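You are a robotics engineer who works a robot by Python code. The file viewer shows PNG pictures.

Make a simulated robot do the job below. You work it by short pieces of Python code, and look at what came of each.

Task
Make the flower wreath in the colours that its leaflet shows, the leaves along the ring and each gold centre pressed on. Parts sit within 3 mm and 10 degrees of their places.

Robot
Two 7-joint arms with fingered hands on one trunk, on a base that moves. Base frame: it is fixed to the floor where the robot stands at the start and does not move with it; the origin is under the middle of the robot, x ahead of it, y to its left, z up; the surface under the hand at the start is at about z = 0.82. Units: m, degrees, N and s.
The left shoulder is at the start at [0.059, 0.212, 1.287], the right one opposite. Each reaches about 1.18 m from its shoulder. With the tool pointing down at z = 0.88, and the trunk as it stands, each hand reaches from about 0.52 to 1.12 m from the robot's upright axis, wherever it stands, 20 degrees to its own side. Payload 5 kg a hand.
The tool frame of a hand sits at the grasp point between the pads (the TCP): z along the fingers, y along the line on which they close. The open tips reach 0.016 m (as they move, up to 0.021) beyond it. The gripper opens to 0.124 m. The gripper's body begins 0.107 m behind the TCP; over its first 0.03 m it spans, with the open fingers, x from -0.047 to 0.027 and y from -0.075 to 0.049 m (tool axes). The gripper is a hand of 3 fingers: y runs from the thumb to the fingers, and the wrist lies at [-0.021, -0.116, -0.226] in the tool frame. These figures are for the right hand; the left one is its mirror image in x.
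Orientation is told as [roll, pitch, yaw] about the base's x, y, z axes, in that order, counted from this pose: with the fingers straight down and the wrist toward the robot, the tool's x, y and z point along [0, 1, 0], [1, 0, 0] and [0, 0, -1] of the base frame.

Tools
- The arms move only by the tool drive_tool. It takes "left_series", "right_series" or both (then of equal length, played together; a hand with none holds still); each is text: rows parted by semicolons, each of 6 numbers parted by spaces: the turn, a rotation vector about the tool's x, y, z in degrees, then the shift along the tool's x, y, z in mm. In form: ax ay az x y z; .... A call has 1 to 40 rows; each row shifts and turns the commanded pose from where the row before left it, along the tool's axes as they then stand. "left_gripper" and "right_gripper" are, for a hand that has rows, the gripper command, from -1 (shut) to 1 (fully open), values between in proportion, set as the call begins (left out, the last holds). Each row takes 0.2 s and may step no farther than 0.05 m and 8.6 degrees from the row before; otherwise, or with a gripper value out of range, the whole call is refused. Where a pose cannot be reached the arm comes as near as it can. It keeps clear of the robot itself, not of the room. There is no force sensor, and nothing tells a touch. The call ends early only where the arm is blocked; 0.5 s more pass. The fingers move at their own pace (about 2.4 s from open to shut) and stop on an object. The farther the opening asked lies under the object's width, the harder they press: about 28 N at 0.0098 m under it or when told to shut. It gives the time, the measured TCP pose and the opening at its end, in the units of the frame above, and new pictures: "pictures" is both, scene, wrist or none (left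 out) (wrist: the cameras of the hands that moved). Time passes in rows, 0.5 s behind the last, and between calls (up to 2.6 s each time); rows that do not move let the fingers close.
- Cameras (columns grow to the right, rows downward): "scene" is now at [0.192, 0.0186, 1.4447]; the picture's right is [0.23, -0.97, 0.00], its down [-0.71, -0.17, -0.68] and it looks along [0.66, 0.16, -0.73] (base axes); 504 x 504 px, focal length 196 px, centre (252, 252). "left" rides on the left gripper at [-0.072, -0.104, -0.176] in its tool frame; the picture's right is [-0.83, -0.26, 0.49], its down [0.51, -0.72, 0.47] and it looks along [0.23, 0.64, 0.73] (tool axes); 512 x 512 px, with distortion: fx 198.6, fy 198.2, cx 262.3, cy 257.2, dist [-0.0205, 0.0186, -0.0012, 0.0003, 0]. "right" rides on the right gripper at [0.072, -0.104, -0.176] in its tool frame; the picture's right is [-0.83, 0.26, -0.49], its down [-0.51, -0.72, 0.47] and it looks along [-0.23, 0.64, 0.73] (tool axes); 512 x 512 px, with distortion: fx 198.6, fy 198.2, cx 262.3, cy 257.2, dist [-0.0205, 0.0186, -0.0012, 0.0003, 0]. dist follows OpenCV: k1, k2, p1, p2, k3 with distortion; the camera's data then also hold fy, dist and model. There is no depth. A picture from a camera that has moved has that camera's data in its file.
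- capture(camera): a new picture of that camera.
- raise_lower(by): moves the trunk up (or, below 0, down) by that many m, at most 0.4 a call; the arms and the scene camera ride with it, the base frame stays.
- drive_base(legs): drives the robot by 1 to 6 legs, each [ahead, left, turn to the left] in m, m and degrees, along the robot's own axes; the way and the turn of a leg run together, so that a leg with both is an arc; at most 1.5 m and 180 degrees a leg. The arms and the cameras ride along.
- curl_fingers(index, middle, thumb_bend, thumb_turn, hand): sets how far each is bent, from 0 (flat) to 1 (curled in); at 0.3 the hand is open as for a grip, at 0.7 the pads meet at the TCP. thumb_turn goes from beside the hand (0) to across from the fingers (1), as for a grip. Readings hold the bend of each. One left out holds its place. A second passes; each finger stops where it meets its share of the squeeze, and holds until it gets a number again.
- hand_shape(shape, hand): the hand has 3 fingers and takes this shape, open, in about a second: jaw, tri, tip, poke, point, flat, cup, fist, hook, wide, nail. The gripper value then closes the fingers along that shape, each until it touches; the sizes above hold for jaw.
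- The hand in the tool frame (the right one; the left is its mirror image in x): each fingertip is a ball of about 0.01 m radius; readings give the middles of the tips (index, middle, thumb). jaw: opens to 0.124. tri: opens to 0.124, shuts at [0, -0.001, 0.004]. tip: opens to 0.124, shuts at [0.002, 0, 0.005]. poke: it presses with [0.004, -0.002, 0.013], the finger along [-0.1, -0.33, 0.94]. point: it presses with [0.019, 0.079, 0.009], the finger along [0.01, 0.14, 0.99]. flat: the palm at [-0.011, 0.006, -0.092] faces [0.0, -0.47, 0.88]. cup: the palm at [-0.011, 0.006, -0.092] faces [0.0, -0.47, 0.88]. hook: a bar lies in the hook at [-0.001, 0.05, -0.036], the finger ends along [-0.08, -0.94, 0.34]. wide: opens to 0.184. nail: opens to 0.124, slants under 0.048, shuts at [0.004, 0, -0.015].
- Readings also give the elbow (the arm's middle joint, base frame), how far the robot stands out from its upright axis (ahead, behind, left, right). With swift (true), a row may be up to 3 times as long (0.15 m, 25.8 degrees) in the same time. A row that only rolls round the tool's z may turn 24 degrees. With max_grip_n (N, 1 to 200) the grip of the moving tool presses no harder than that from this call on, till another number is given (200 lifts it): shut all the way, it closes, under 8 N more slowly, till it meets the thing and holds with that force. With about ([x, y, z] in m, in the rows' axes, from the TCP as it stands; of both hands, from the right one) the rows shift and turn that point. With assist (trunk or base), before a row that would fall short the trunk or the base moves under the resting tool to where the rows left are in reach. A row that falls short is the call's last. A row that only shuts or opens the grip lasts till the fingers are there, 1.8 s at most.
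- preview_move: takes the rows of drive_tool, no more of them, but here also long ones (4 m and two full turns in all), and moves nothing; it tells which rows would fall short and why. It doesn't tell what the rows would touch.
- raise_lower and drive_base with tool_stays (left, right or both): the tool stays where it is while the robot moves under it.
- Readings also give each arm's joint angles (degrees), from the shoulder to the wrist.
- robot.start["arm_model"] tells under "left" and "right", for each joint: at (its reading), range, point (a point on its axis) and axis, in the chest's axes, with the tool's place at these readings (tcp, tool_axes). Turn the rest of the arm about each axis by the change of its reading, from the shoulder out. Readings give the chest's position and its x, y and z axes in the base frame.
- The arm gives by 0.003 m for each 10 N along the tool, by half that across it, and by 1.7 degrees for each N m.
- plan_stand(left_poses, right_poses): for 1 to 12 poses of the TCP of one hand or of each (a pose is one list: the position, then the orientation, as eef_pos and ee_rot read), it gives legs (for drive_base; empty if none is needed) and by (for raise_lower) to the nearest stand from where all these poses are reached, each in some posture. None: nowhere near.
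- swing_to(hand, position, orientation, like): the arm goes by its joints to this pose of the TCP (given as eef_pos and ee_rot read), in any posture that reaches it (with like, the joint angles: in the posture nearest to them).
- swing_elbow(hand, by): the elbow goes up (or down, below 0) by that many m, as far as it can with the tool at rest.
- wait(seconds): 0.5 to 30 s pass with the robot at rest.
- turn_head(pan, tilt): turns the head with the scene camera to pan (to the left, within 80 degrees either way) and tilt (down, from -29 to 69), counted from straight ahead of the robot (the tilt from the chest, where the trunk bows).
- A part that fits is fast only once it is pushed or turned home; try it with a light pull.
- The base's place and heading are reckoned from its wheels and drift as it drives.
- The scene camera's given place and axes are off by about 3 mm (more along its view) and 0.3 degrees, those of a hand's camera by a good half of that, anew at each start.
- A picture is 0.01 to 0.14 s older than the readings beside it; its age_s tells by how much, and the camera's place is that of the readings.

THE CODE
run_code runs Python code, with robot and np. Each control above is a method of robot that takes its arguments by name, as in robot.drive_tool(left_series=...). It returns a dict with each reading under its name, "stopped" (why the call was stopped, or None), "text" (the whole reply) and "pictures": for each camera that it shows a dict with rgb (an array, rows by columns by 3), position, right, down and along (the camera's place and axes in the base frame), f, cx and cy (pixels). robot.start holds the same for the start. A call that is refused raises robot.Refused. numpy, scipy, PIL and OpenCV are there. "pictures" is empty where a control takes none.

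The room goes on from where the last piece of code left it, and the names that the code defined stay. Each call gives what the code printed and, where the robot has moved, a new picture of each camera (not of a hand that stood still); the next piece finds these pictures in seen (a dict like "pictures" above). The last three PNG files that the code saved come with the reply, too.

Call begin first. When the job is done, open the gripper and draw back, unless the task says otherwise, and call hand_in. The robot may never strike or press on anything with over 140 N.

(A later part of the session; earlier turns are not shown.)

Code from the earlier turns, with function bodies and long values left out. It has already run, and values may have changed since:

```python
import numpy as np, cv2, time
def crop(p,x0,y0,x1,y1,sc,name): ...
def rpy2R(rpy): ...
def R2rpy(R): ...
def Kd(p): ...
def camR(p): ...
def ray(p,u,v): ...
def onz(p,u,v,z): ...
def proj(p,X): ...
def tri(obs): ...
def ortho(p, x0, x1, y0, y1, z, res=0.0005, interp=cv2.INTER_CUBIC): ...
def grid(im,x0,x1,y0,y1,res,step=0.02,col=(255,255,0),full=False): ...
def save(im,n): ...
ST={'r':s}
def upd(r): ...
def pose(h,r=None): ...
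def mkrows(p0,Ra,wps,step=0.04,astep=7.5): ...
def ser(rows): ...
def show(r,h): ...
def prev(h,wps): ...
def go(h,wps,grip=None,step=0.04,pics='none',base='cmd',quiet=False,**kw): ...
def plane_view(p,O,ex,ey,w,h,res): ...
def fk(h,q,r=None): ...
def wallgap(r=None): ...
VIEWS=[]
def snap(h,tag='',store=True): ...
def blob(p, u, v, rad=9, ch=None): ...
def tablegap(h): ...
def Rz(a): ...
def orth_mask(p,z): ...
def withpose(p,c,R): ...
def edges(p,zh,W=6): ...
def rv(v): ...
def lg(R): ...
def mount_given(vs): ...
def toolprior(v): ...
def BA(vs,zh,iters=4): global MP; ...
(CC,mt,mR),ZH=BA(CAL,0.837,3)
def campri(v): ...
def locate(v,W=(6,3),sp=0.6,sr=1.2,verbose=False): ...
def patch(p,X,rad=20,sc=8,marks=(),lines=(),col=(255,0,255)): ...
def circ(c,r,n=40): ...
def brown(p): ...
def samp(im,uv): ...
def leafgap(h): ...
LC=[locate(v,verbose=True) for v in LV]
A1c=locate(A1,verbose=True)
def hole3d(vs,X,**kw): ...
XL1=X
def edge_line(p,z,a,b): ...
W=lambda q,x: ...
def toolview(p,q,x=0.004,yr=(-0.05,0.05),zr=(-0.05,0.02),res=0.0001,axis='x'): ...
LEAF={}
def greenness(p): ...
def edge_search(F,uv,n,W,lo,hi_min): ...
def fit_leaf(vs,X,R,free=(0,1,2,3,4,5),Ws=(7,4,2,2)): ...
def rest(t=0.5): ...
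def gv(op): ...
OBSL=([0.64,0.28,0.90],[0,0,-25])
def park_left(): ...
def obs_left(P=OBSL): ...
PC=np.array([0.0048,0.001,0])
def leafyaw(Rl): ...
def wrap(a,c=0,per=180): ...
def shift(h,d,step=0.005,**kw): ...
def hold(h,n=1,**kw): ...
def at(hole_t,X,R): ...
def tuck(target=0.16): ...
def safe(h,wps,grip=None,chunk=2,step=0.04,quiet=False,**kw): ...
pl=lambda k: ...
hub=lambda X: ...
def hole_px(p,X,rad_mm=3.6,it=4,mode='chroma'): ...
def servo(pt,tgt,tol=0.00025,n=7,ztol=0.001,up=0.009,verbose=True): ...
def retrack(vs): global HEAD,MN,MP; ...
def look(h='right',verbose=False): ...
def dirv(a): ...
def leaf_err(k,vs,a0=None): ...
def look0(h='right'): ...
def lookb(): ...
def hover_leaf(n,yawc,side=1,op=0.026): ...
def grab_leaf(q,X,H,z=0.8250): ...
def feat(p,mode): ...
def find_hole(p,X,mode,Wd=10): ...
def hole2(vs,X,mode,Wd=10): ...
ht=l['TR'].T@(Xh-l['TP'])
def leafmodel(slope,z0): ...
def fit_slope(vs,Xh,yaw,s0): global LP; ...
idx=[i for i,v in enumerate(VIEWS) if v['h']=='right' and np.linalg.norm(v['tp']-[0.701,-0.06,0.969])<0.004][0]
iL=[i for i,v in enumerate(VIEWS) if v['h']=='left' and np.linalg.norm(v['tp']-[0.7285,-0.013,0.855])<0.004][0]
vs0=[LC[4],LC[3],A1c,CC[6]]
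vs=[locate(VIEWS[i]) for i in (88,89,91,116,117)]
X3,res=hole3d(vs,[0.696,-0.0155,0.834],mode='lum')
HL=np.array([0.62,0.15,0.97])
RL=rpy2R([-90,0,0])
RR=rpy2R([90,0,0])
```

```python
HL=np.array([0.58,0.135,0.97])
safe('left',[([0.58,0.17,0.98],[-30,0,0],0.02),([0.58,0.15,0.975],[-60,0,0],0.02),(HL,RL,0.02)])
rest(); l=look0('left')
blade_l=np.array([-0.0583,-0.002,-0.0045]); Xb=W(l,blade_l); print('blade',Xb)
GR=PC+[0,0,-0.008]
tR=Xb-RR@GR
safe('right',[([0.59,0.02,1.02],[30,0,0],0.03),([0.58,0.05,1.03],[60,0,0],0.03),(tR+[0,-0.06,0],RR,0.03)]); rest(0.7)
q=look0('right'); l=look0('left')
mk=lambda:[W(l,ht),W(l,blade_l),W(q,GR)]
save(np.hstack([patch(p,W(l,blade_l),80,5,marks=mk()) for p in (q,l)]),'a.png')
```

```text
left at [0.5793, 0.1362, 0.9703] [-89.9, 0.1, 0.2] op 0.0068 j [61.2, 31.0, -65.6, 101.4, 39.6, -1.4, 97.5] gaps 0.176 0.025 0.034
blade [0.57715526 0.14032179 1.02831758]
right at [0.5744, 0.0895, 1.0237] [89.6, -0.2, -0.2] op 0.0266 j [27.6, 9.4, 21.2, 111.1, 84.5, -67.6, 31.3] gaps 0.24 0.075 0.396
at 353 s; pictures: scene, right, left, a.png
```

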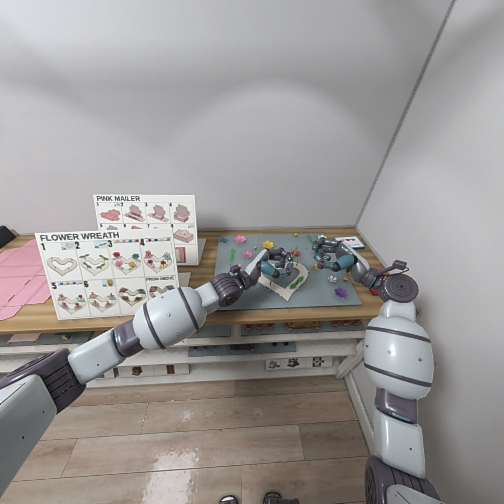

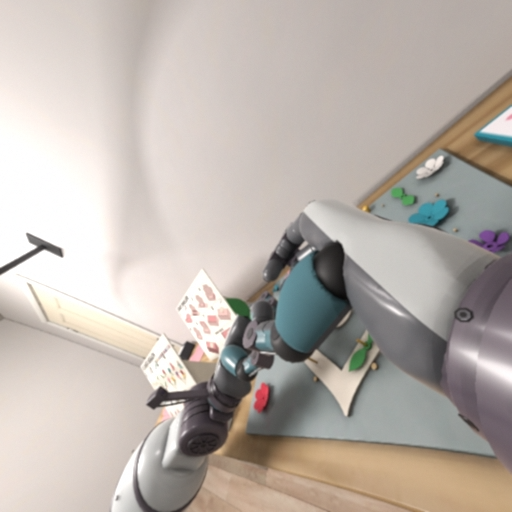

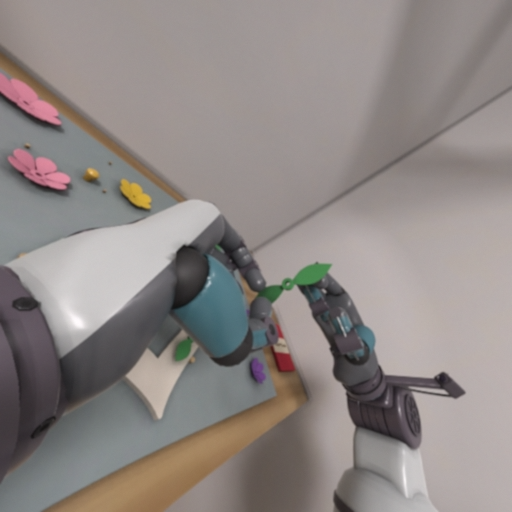

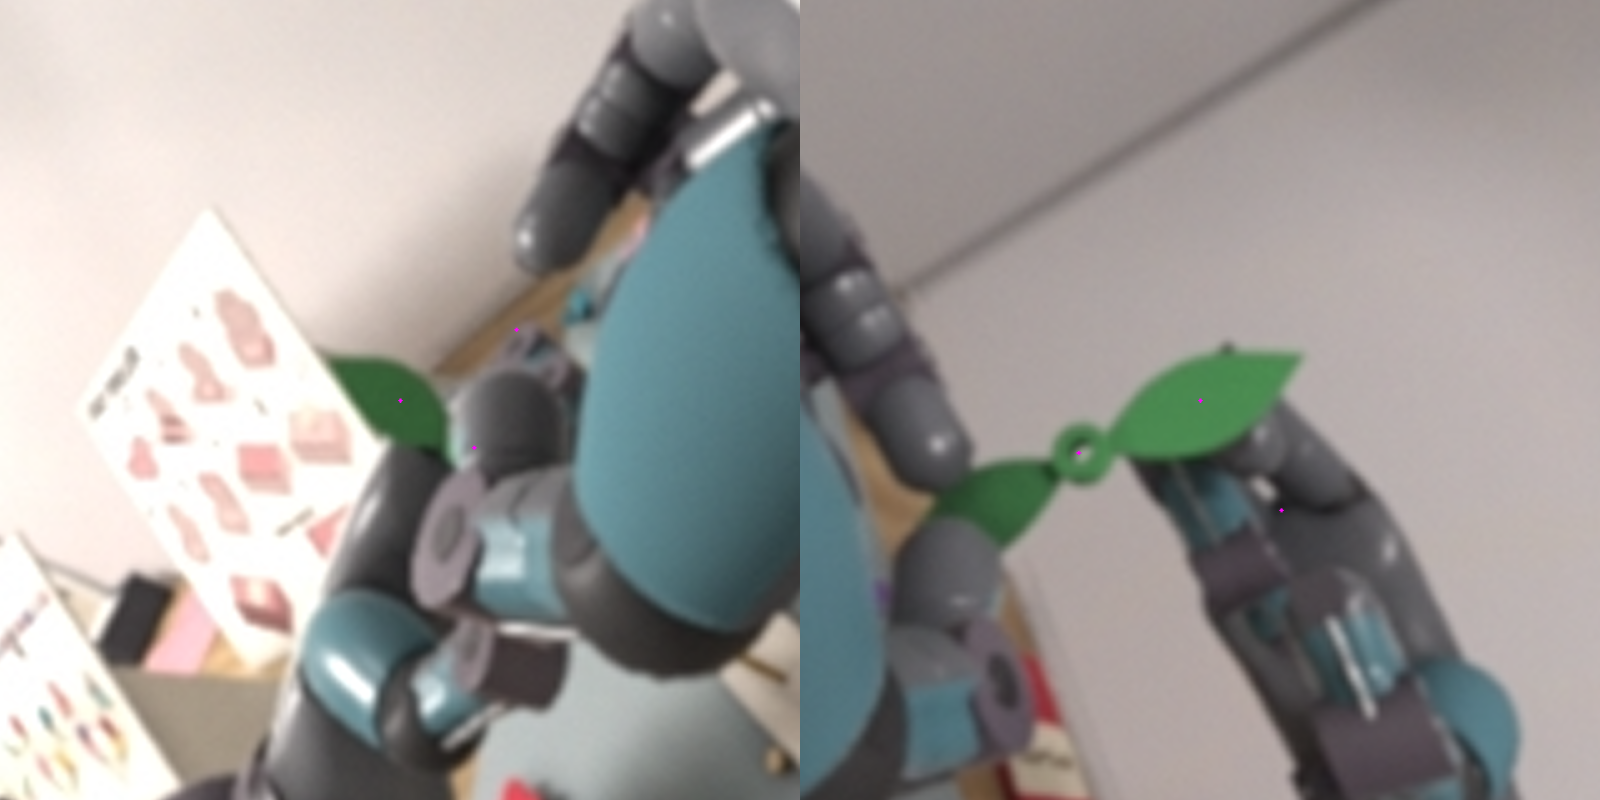

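```python
Xb=W(l,blade_l); e=Xb-W(q,GR); print(e)
shift('right',e-[0,0.015,0],0.01); rest(0.7); q1=look0('right'); l1=look0('left')
e=0.5*(W(l,blade_l)+W(l1,blade_l))-W(q1,GR); print(e)
shift('right',e,0.003); rest(0.7); q=look0('right'); l=look0('left'); print(W(l,blade_l)-W(q,GR))
ft=np.array(ST['r']['right_fingertips'])
save(np.vstack([np.hstack([patch(p,W(b,blade_l),45,10,marks=[W(b,ht),W(b,blade_l),W(a,GR),W(a,ft[0]),W(a,ft[2])]) for p in (a,b)]) for a,b in ((q1,l1),(q,l))]),'a.png')
```

```text
[0.00192503 0.05888119 0.00019689]
[-0.00039089  0.0143506   0.00143679]
[-6.98640805e-04 -1.69027104e-05  1.12980333e-03]
at 357 s; pictures: scene, right, a.png
```

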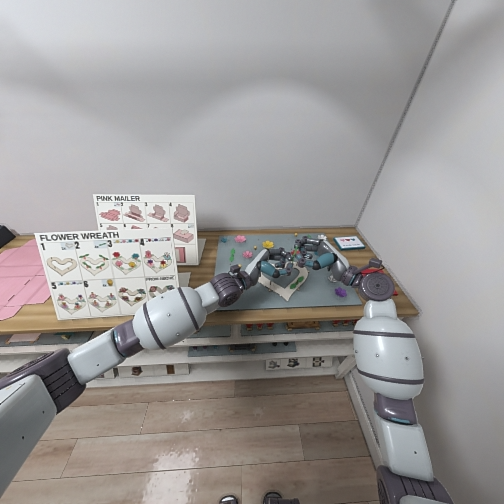

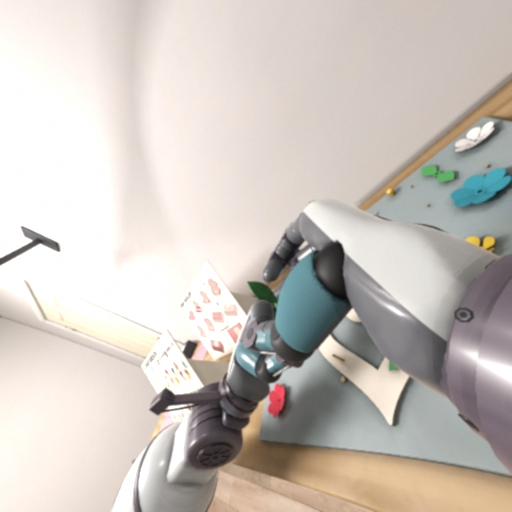

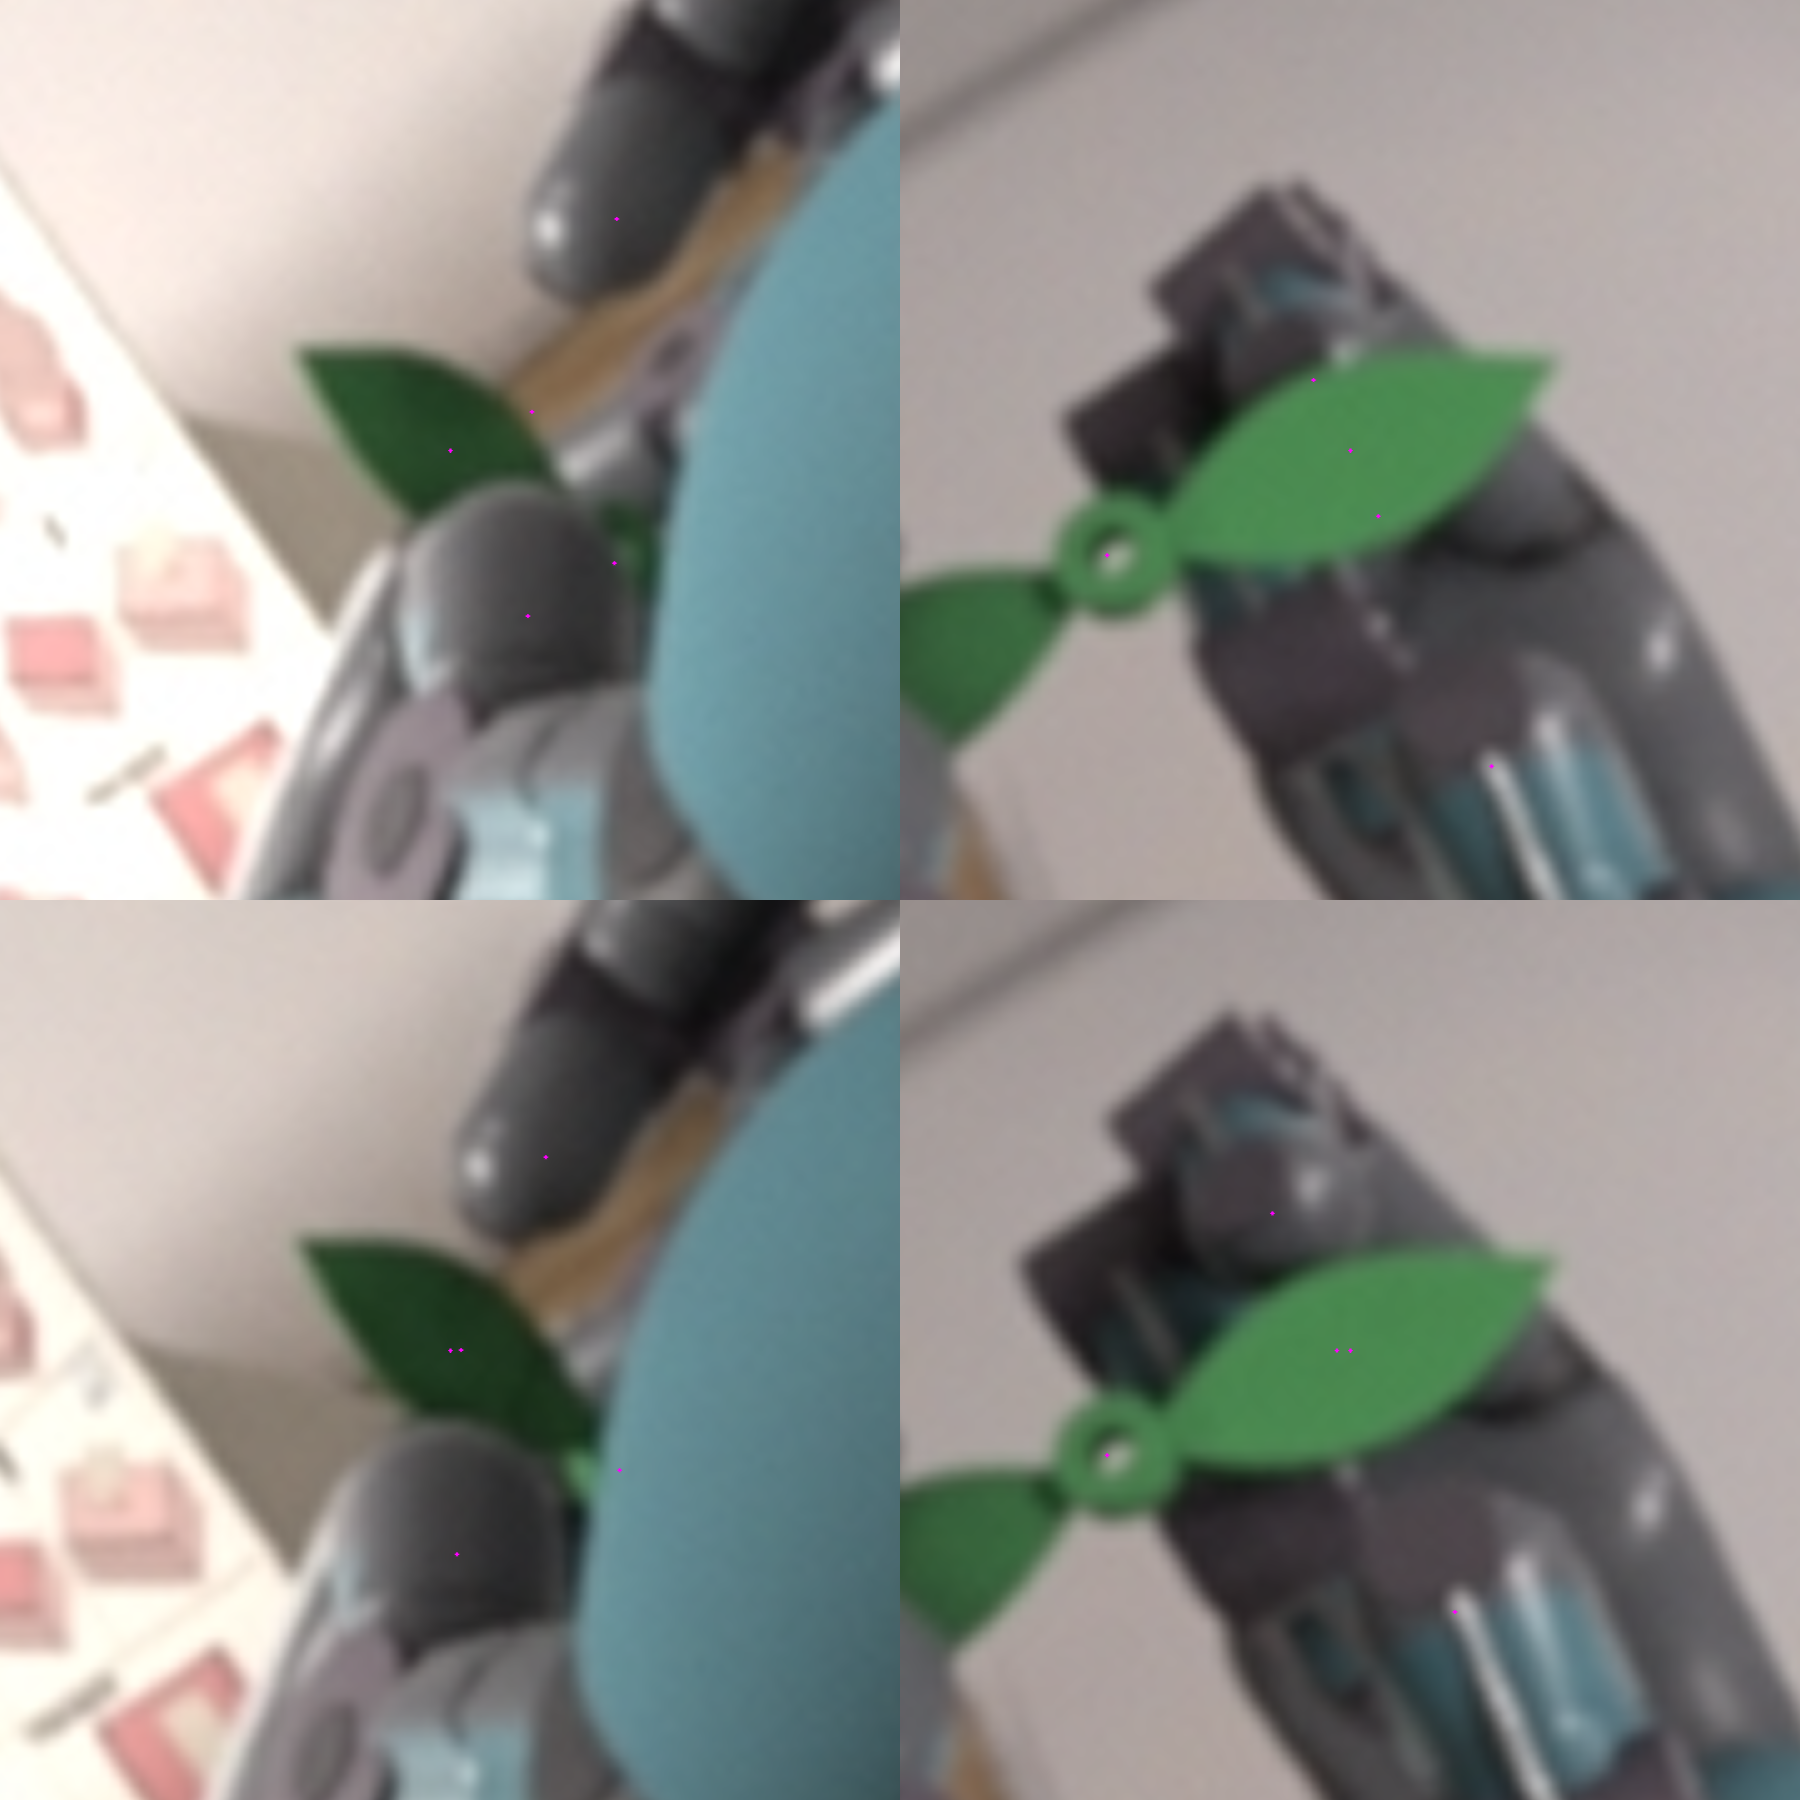

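```python
hold('right',1,right_gripper=gv(0.008),max_grip_n=3); rest(2.0); print(ST['r']['right_fingertips'],ST['r']['right_opening'],ST['r']['left_opening'])
q=look0('right'); l=look0('left')
save(np.hstack([patch(p,W(l,blade_l),45,10,marks=[W(l,ht),W(l,blade_l)]) for p in (q,l)]),'a.png')
```

```text
[[0.0048, 0.0145, -0.0142], [-0.0134, -0.0048, -0.063], [0.0024, -0.0178, -0.0167]] 0.0105 0.0069
at 361 s; pictures: scene, right, a.png
```

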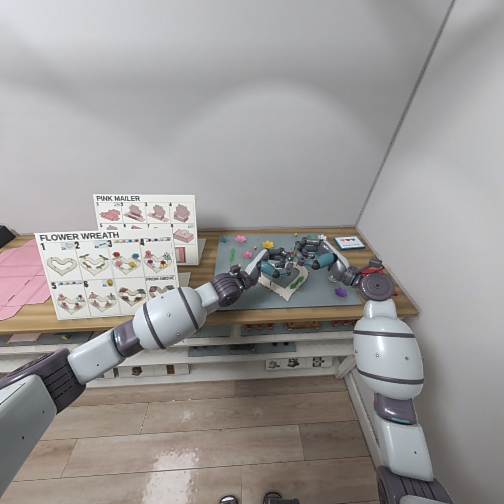

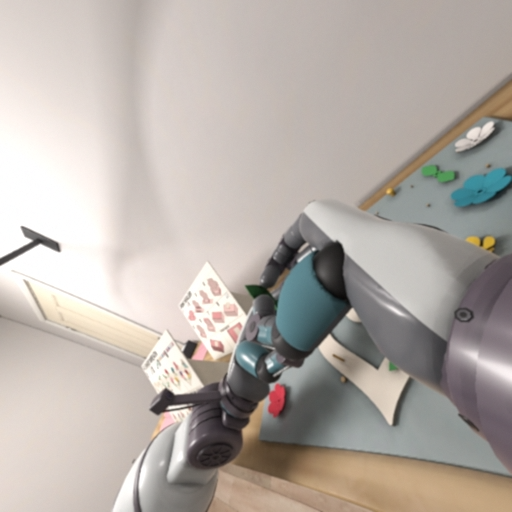

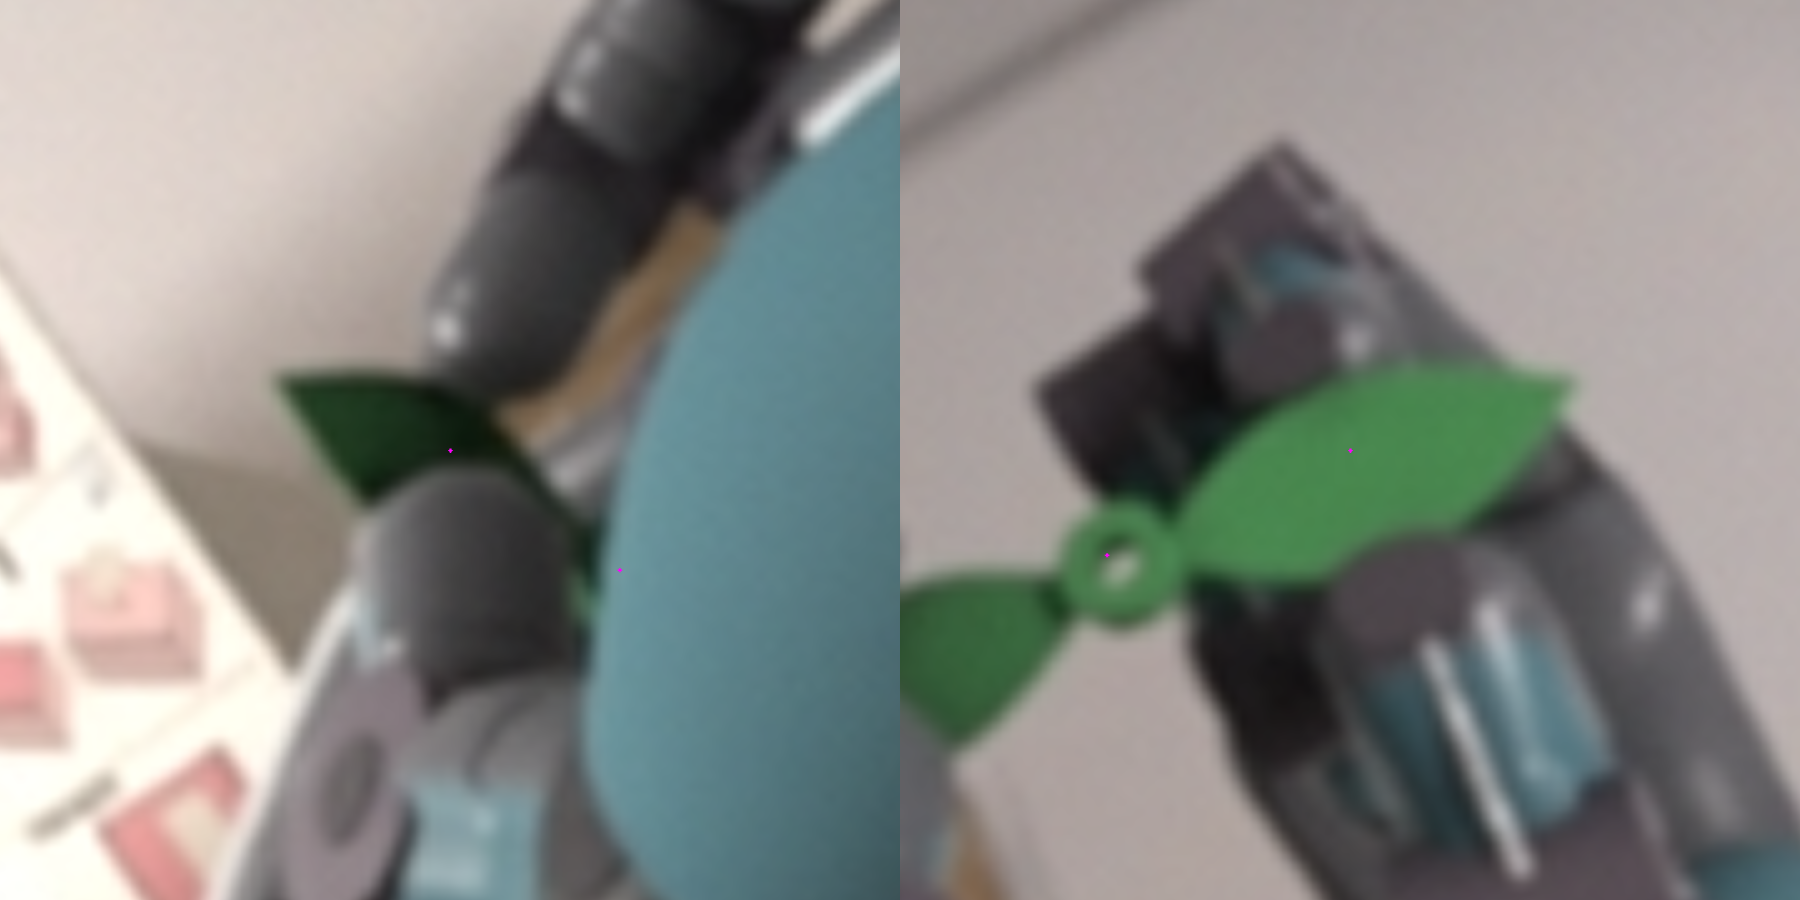

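```python
hold('left',1,left_gripper=gv(0.024)); rest(1.5); print(ST['r']['right_opening'],ST['r']['left_opening'])
qa=look0('right'); la=look0('left')
shift('left',[0,0.012,0],0.003); shift('left',[0,0.03,0.0],0.01); rest(); lb=look0('left'); qb=look0('right'); print(ST['r']['right_opening'])
save(np.vstack([np.hstack([patch(p,W(a,GR+[-0.02,0,0]),55,7) for p in (a,b)]) for a,b in ((qa,la),(qb,lb))]),'a.png')
```

```text
0.0096 0.0231
0.0096
at 366 s; pictures: scene, left, a.png
```

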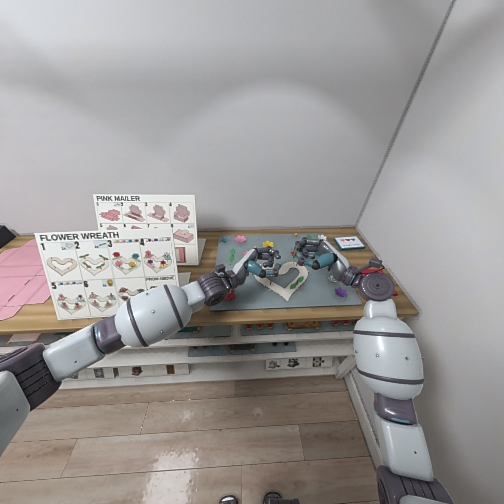

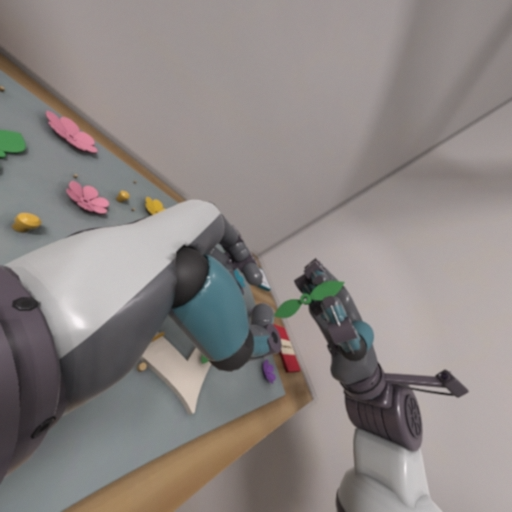

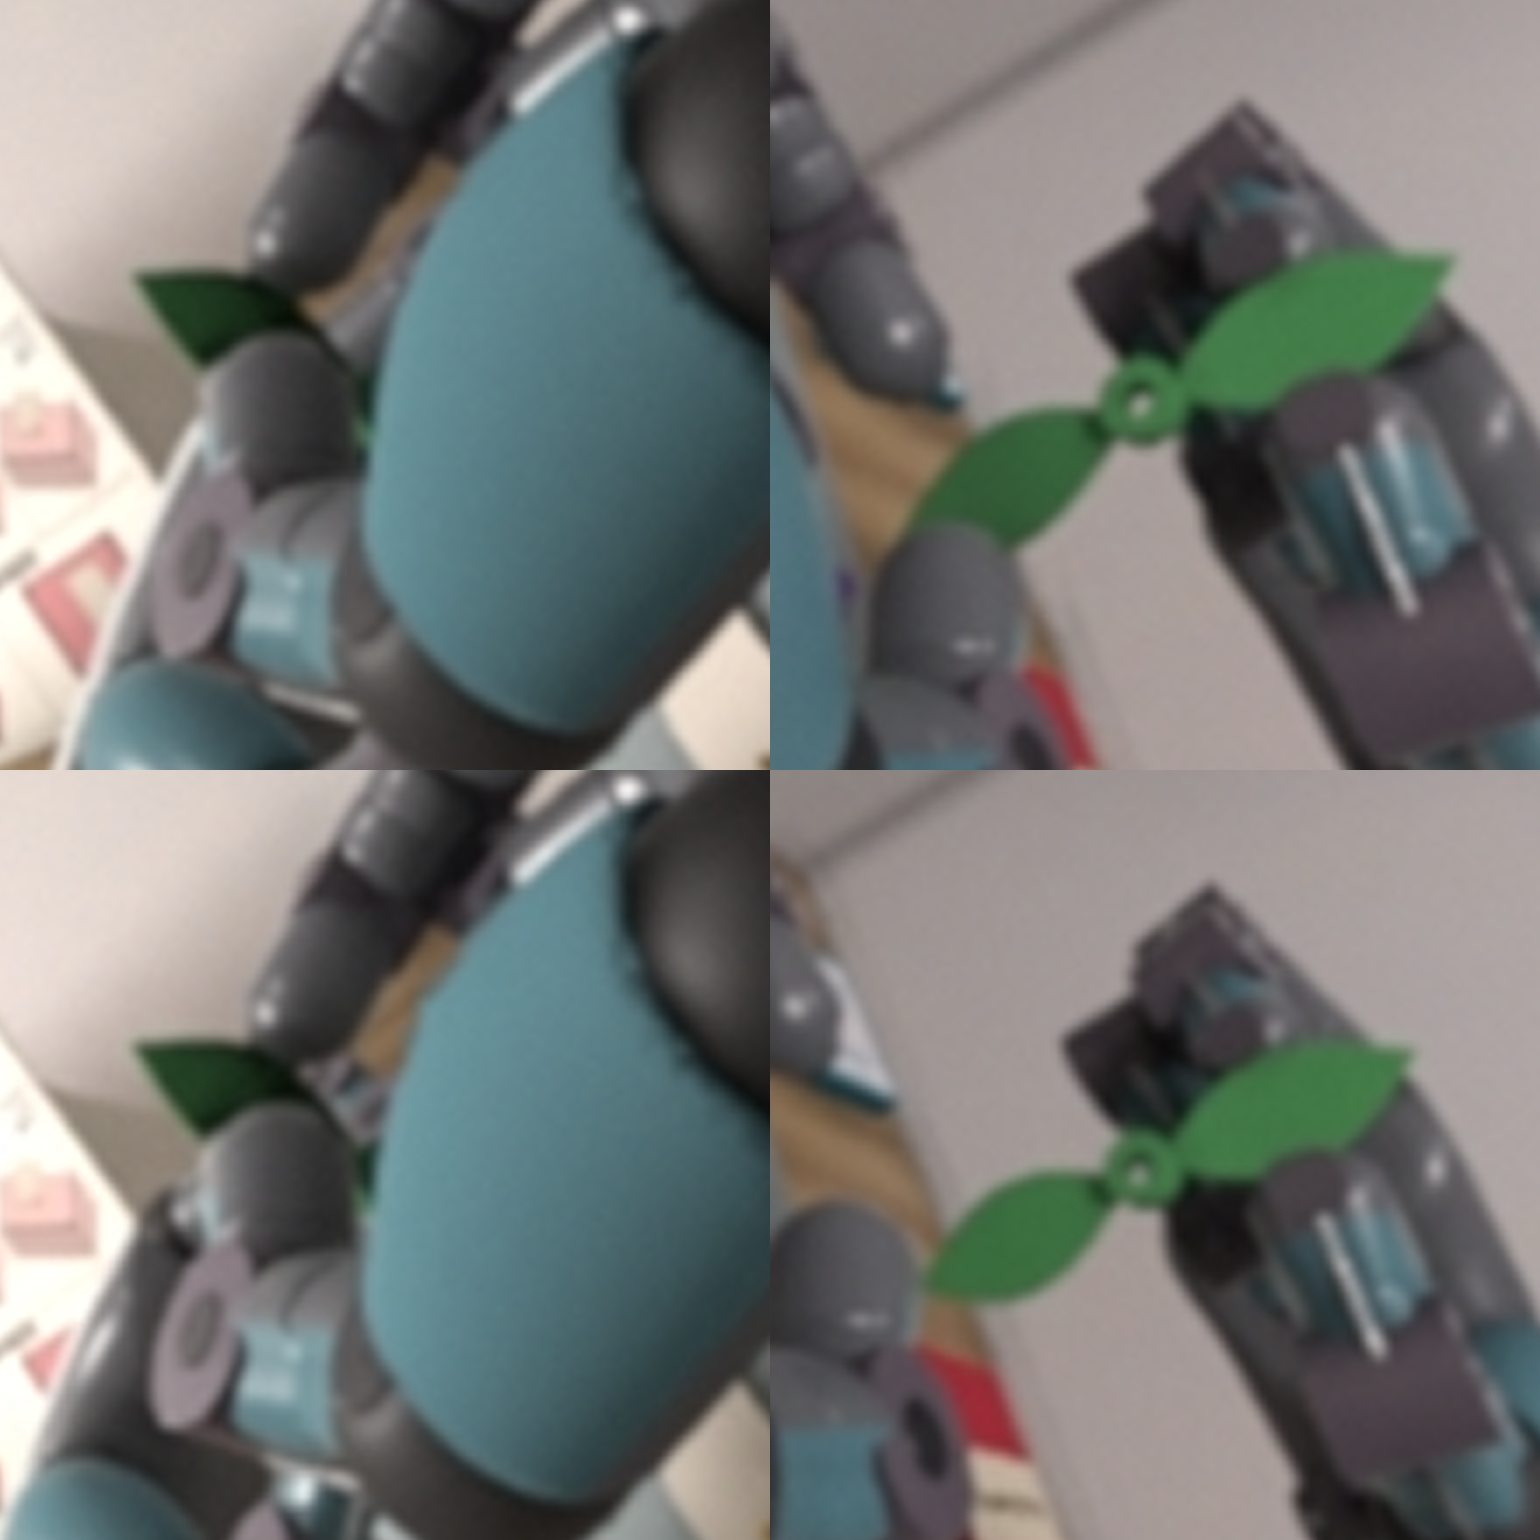

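```python
safe('left',[([0.58,0.22,1.0],[-45,0,0],0.03),([0.60,0.29,0.96],[0,0,-20],0.03)])
safe('right',[([0.57,0.09,0.98],[45,0,0],0.015),([0.56,0.05,0.90],[0,0,-5],0.015)],chunk=4)
safe('left',[OBSL])
safe('right',[([0.56,0.048,0.85],[0,0,-5],0.01)]); rest(0.7)
q=look('right',True); l=look('left',True); print(ST['r']['right_opening'])
save(np.hstack([patch(p,W(q,GR+[-0.02,0,0]),55,7) for p in (q,l)]),'a.png')
```

```text
left at [0.6001, 0.2918, 0.9599] [-0.1, -0.1, -20.1] op 0.0231 j [107.7, 35.3, -96.7, 110.0, 51.5, -59.8, 58.9] gaps 0.219 0.261 0.106
tuck 0.057 -> 0.259
right at [0.5591, 0.052, 0.9008] [-0.2, -0.2, -5.0] op 0.0095 j [34.6, 18.6, -5.4, 125.2, 7.2, -99.7, 23.4] gaps 0.181 0.152 0.387
left at [0.6426, 0.2817, 0.9003] [0.2, 0.2, -24.9] op 0.0231 j [104.5, 31.5, -98.9, 100.2, 52.1, -51.7, 50.8] gaps 0.185 0.2 0.056
right at [0.5598, 0.0493, 0.8514] [-0.2, -0.2, -5.0] op 0.0095 j [30.6, 18.4, -5.7, 122.4, 6.0, -93.0, 23.5] gaps 0.186 0.128 0.388
locate right 324 0.052 [-0.   0.3  0.8 -0.6 -0.2  1.6] TCP [559.44  50.04 851.59]
locate left 323 0.046 [ 0.   1.1 -0.1 -0.4 -0.6  0.2] TCP [641.66 282.97 899.5 ]
0.0095
at 382 s; pictures: scene, right, left, a.png
```

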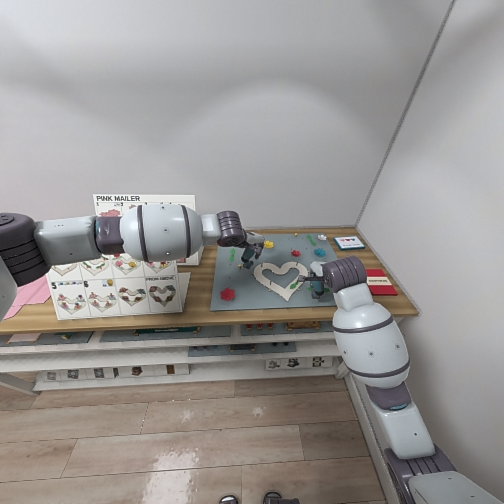

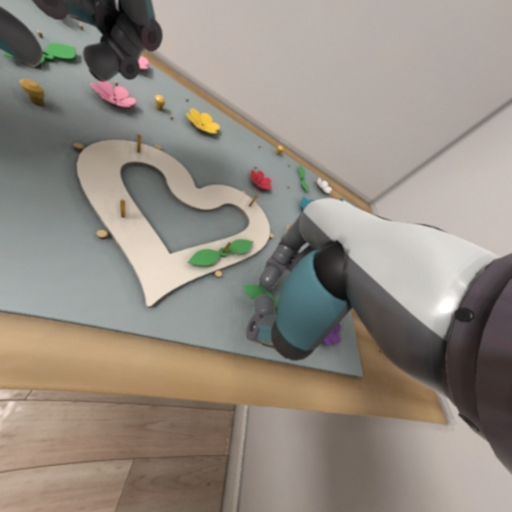

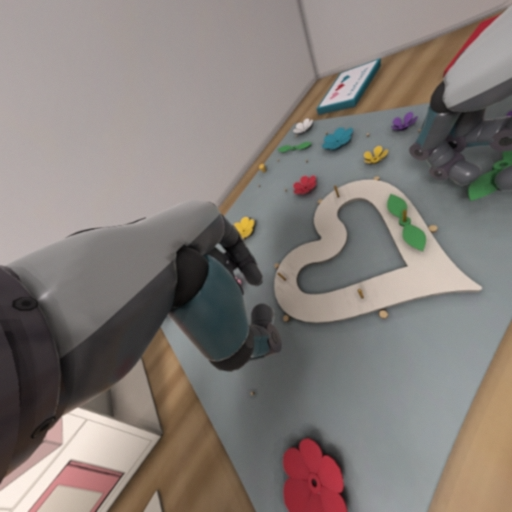

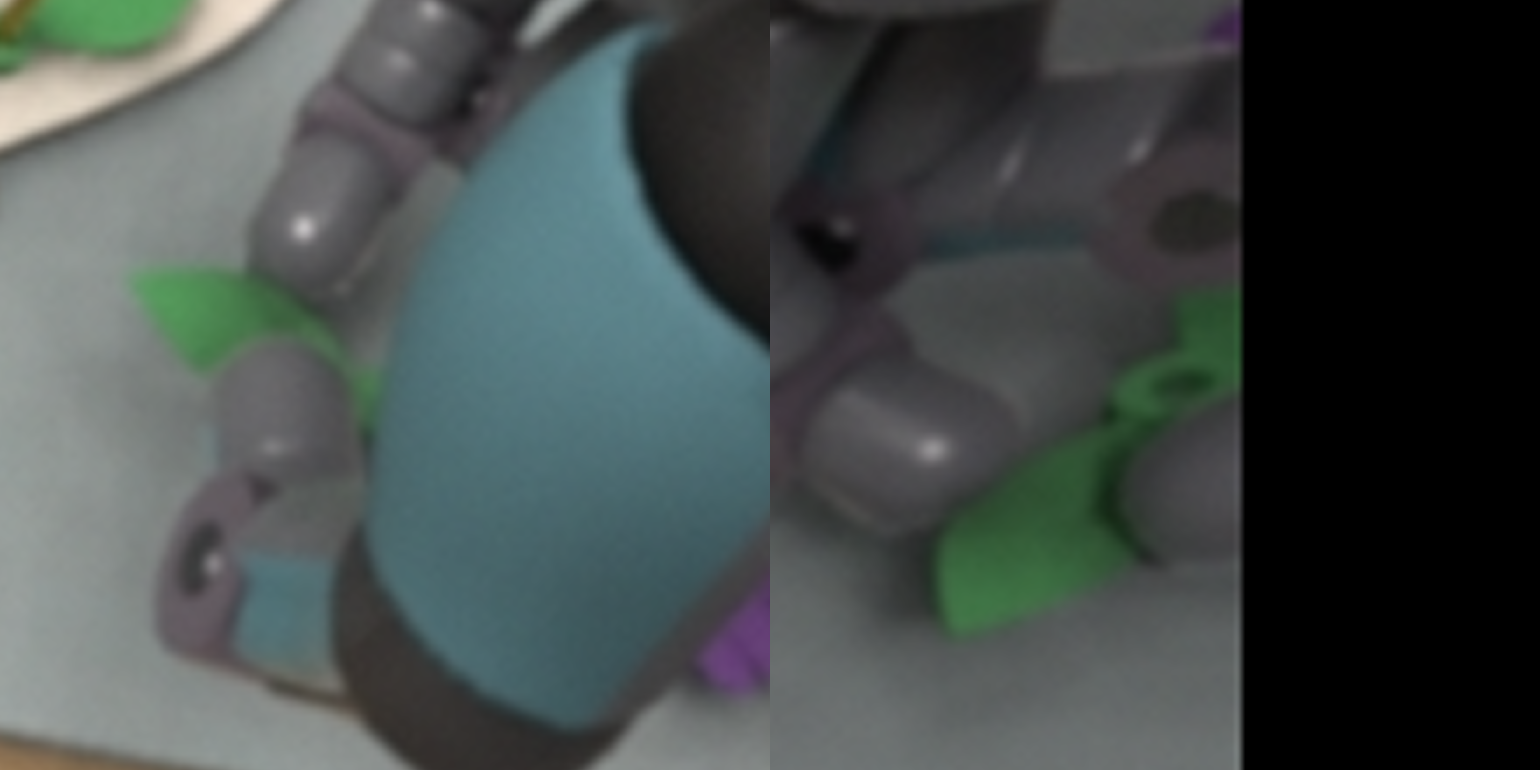

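```python
shift('right',[0,0,0.829-q['TP'][2]],0.003); rest()
hold('right',1,right_gripper=gv(0.028)); rest(1.2); qa=look()
shift('right',[0,0,0.012],0.003); rest(); qb=look()
print(np.abs(qa['rgb'][275:305,240:275].astype(int)-qb['rgb'][275:305,240:275]).mean())
save(np.hstack([patch(p,W(p,GR),55,7) for p in (qa,qb)]),'a.png')
```

```text
7.164444444444444
at 389 s; pictures: scene, right, a.png
```

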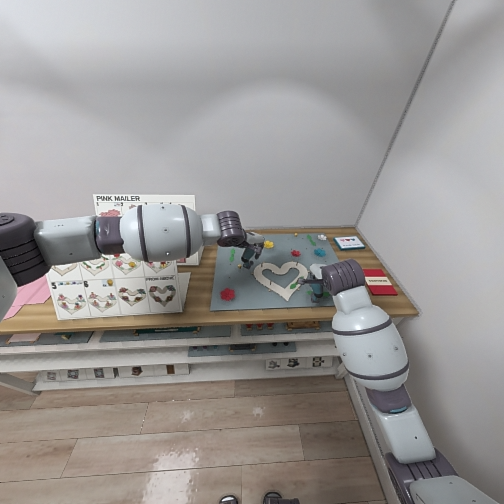

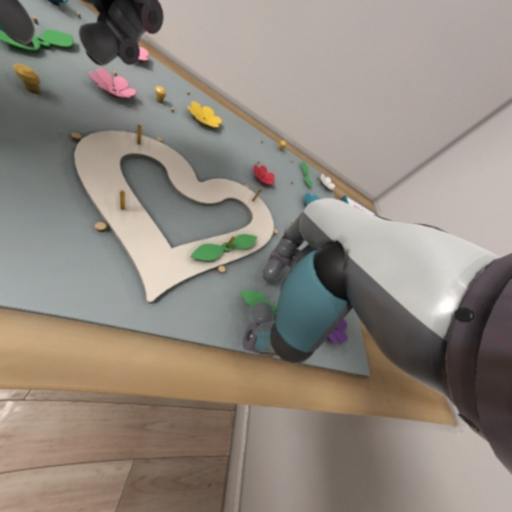

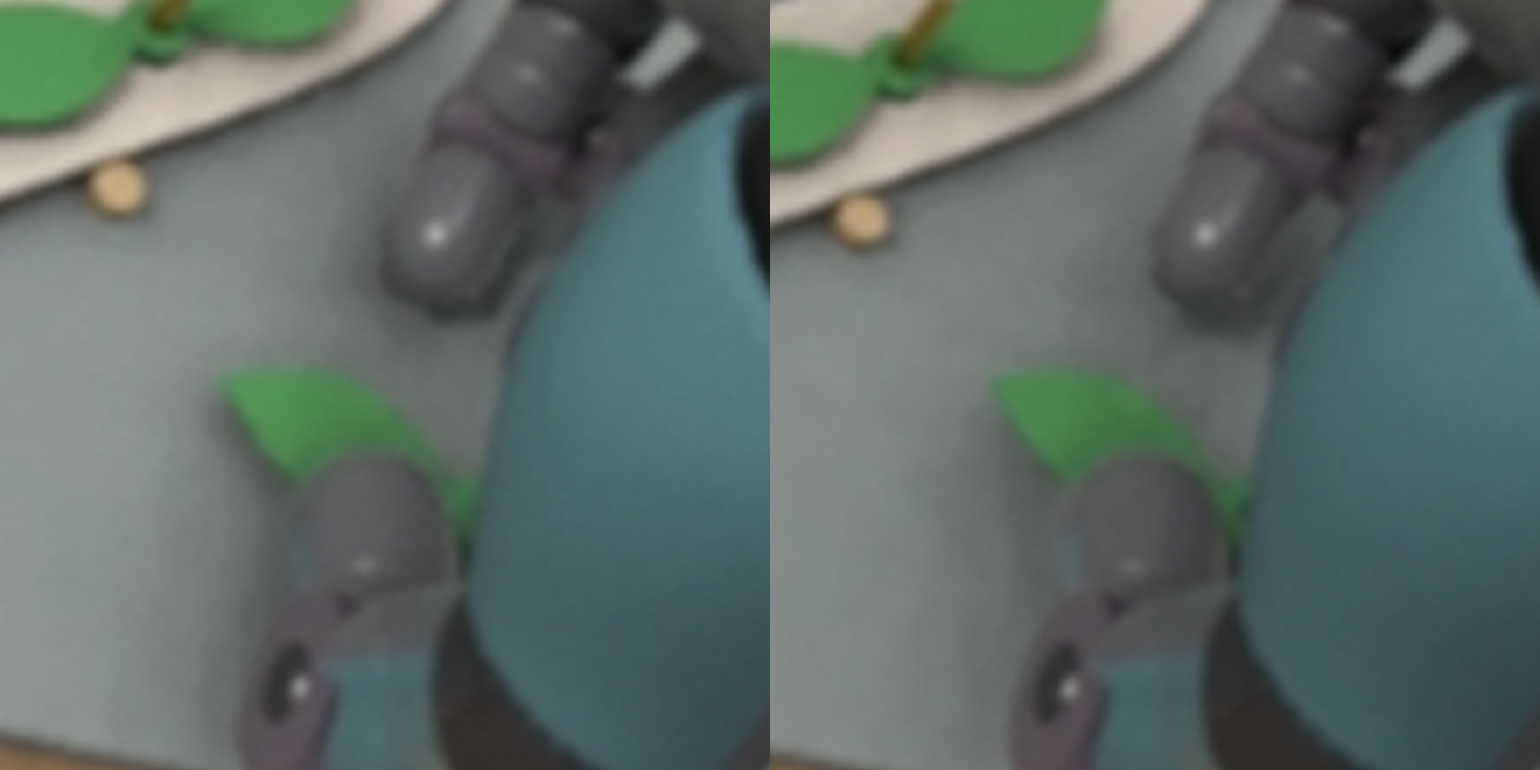

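```python
q=qb; shift('right',[0,0,0.8255-q['TP'][2]],0.003); rest(); qa=look(); print(qa['TP'])
shift('right',-qa['TR'][:,1]*0.008,0.002); rest(); qb=look(); print(qb['TP'])
shift('right',[0,0,0.012],0.003); rest(); qc=look()
save(np.hstack([patch(p,W(p,GR),50,6) for p in (qa,qb,qc)]),'a.png')
```

```text
[0.55876056 0.05013962 0.82568486]
[0.55113893 0.05043354 0.8259069 ]
at 394 s; pictures: scene, right, a.png
```

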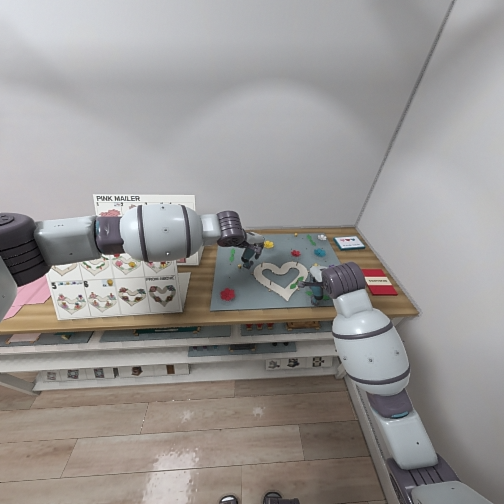

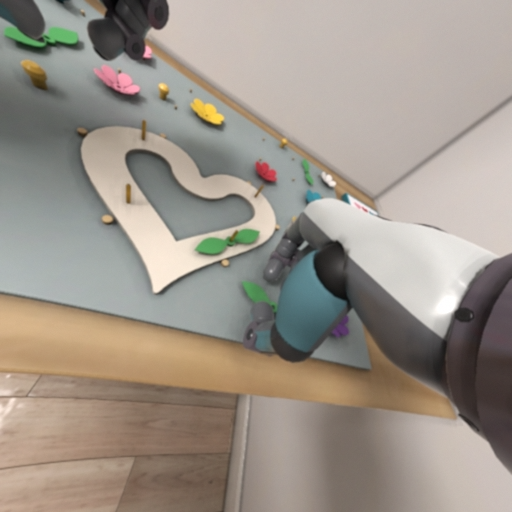

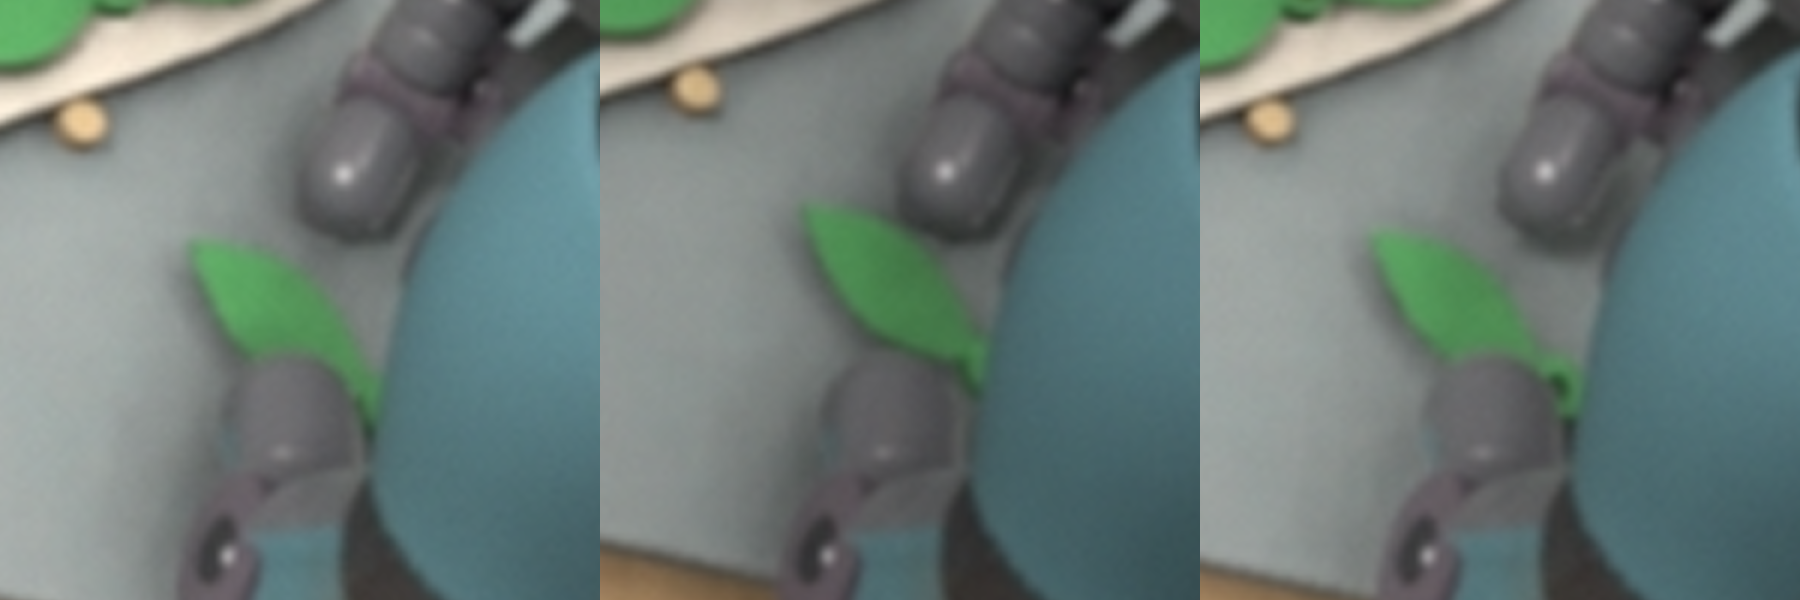

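```python
LP=leafmodel(4,0.5)
def edge_thr(): pass
shift('right',[0,0,0.03],0.01)
safe('right',[([0.56,-0.03,0.89],[0,0,-15],0.02)]); rest(0.7); q=look(verbose=True); l=look('left')
m=(greenness(q)>0.5); ys,xs=np.nonzero(m); P=np.array([onz(q,x,y,0.834) for x,y in zip(xs,ys)]); P=P[np.linalg.norm(P[:,:2]-[0.55,0.02],axis=1)<0.06]
c=P.mean(0); u=np.linalg.svd(P-c,full_matrices=False)[2][0]; a=np.degrees(np.arctan2(u[1],u[0])); print(c,a)
LEAF[3]=fit_leaf([q],np.r_[c[:2],0.833],Rz(a),free=(0,1,5))
Xh,res=hole3d([q,l],LEAF[3][0],mode='lum'); print(Xh,res); fit_slope([q,l],Xh,leafyaw(LEAF[3][1]),0)
save(np.hstack([patch(p,LEAF[3][0],55,7,marks=list(LEAF[3][0]+LP@LEAF[3][1].T)) for p in (q,l)]),'a.png')
```

```text
right at [0.5567, -0.0291, 0.8908] [0.2, -0.1, -14.8] op 0.0286 j [31.2, 20.8, 1.8, 124.4, 6.7, -98.6, 26.3] gaps 0.161 0.156 0.462
locate right 246 0.053 [ 1.6  1.   0.7 -0.2 -0.7  1.4] TCP [558.74 -27.23 891.75]
[0.54911584 0.03529505 0.834     ] 75.91702089493705
leaf [549.16  33.63 833.  ] rpy [ 0.   0.  75.8] [84] 0.12
[0.54879282 0.03409772 0.83393057] [[0.03, -0.05], [0.07, 0.04]]
slope 3.1  mid-blade over hole 0.9 mm  yaw 75.9 roll 2.9 pitch -0.3 [84, 42] 0.12
at 398 s; pictures: scene, right, a.png
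```

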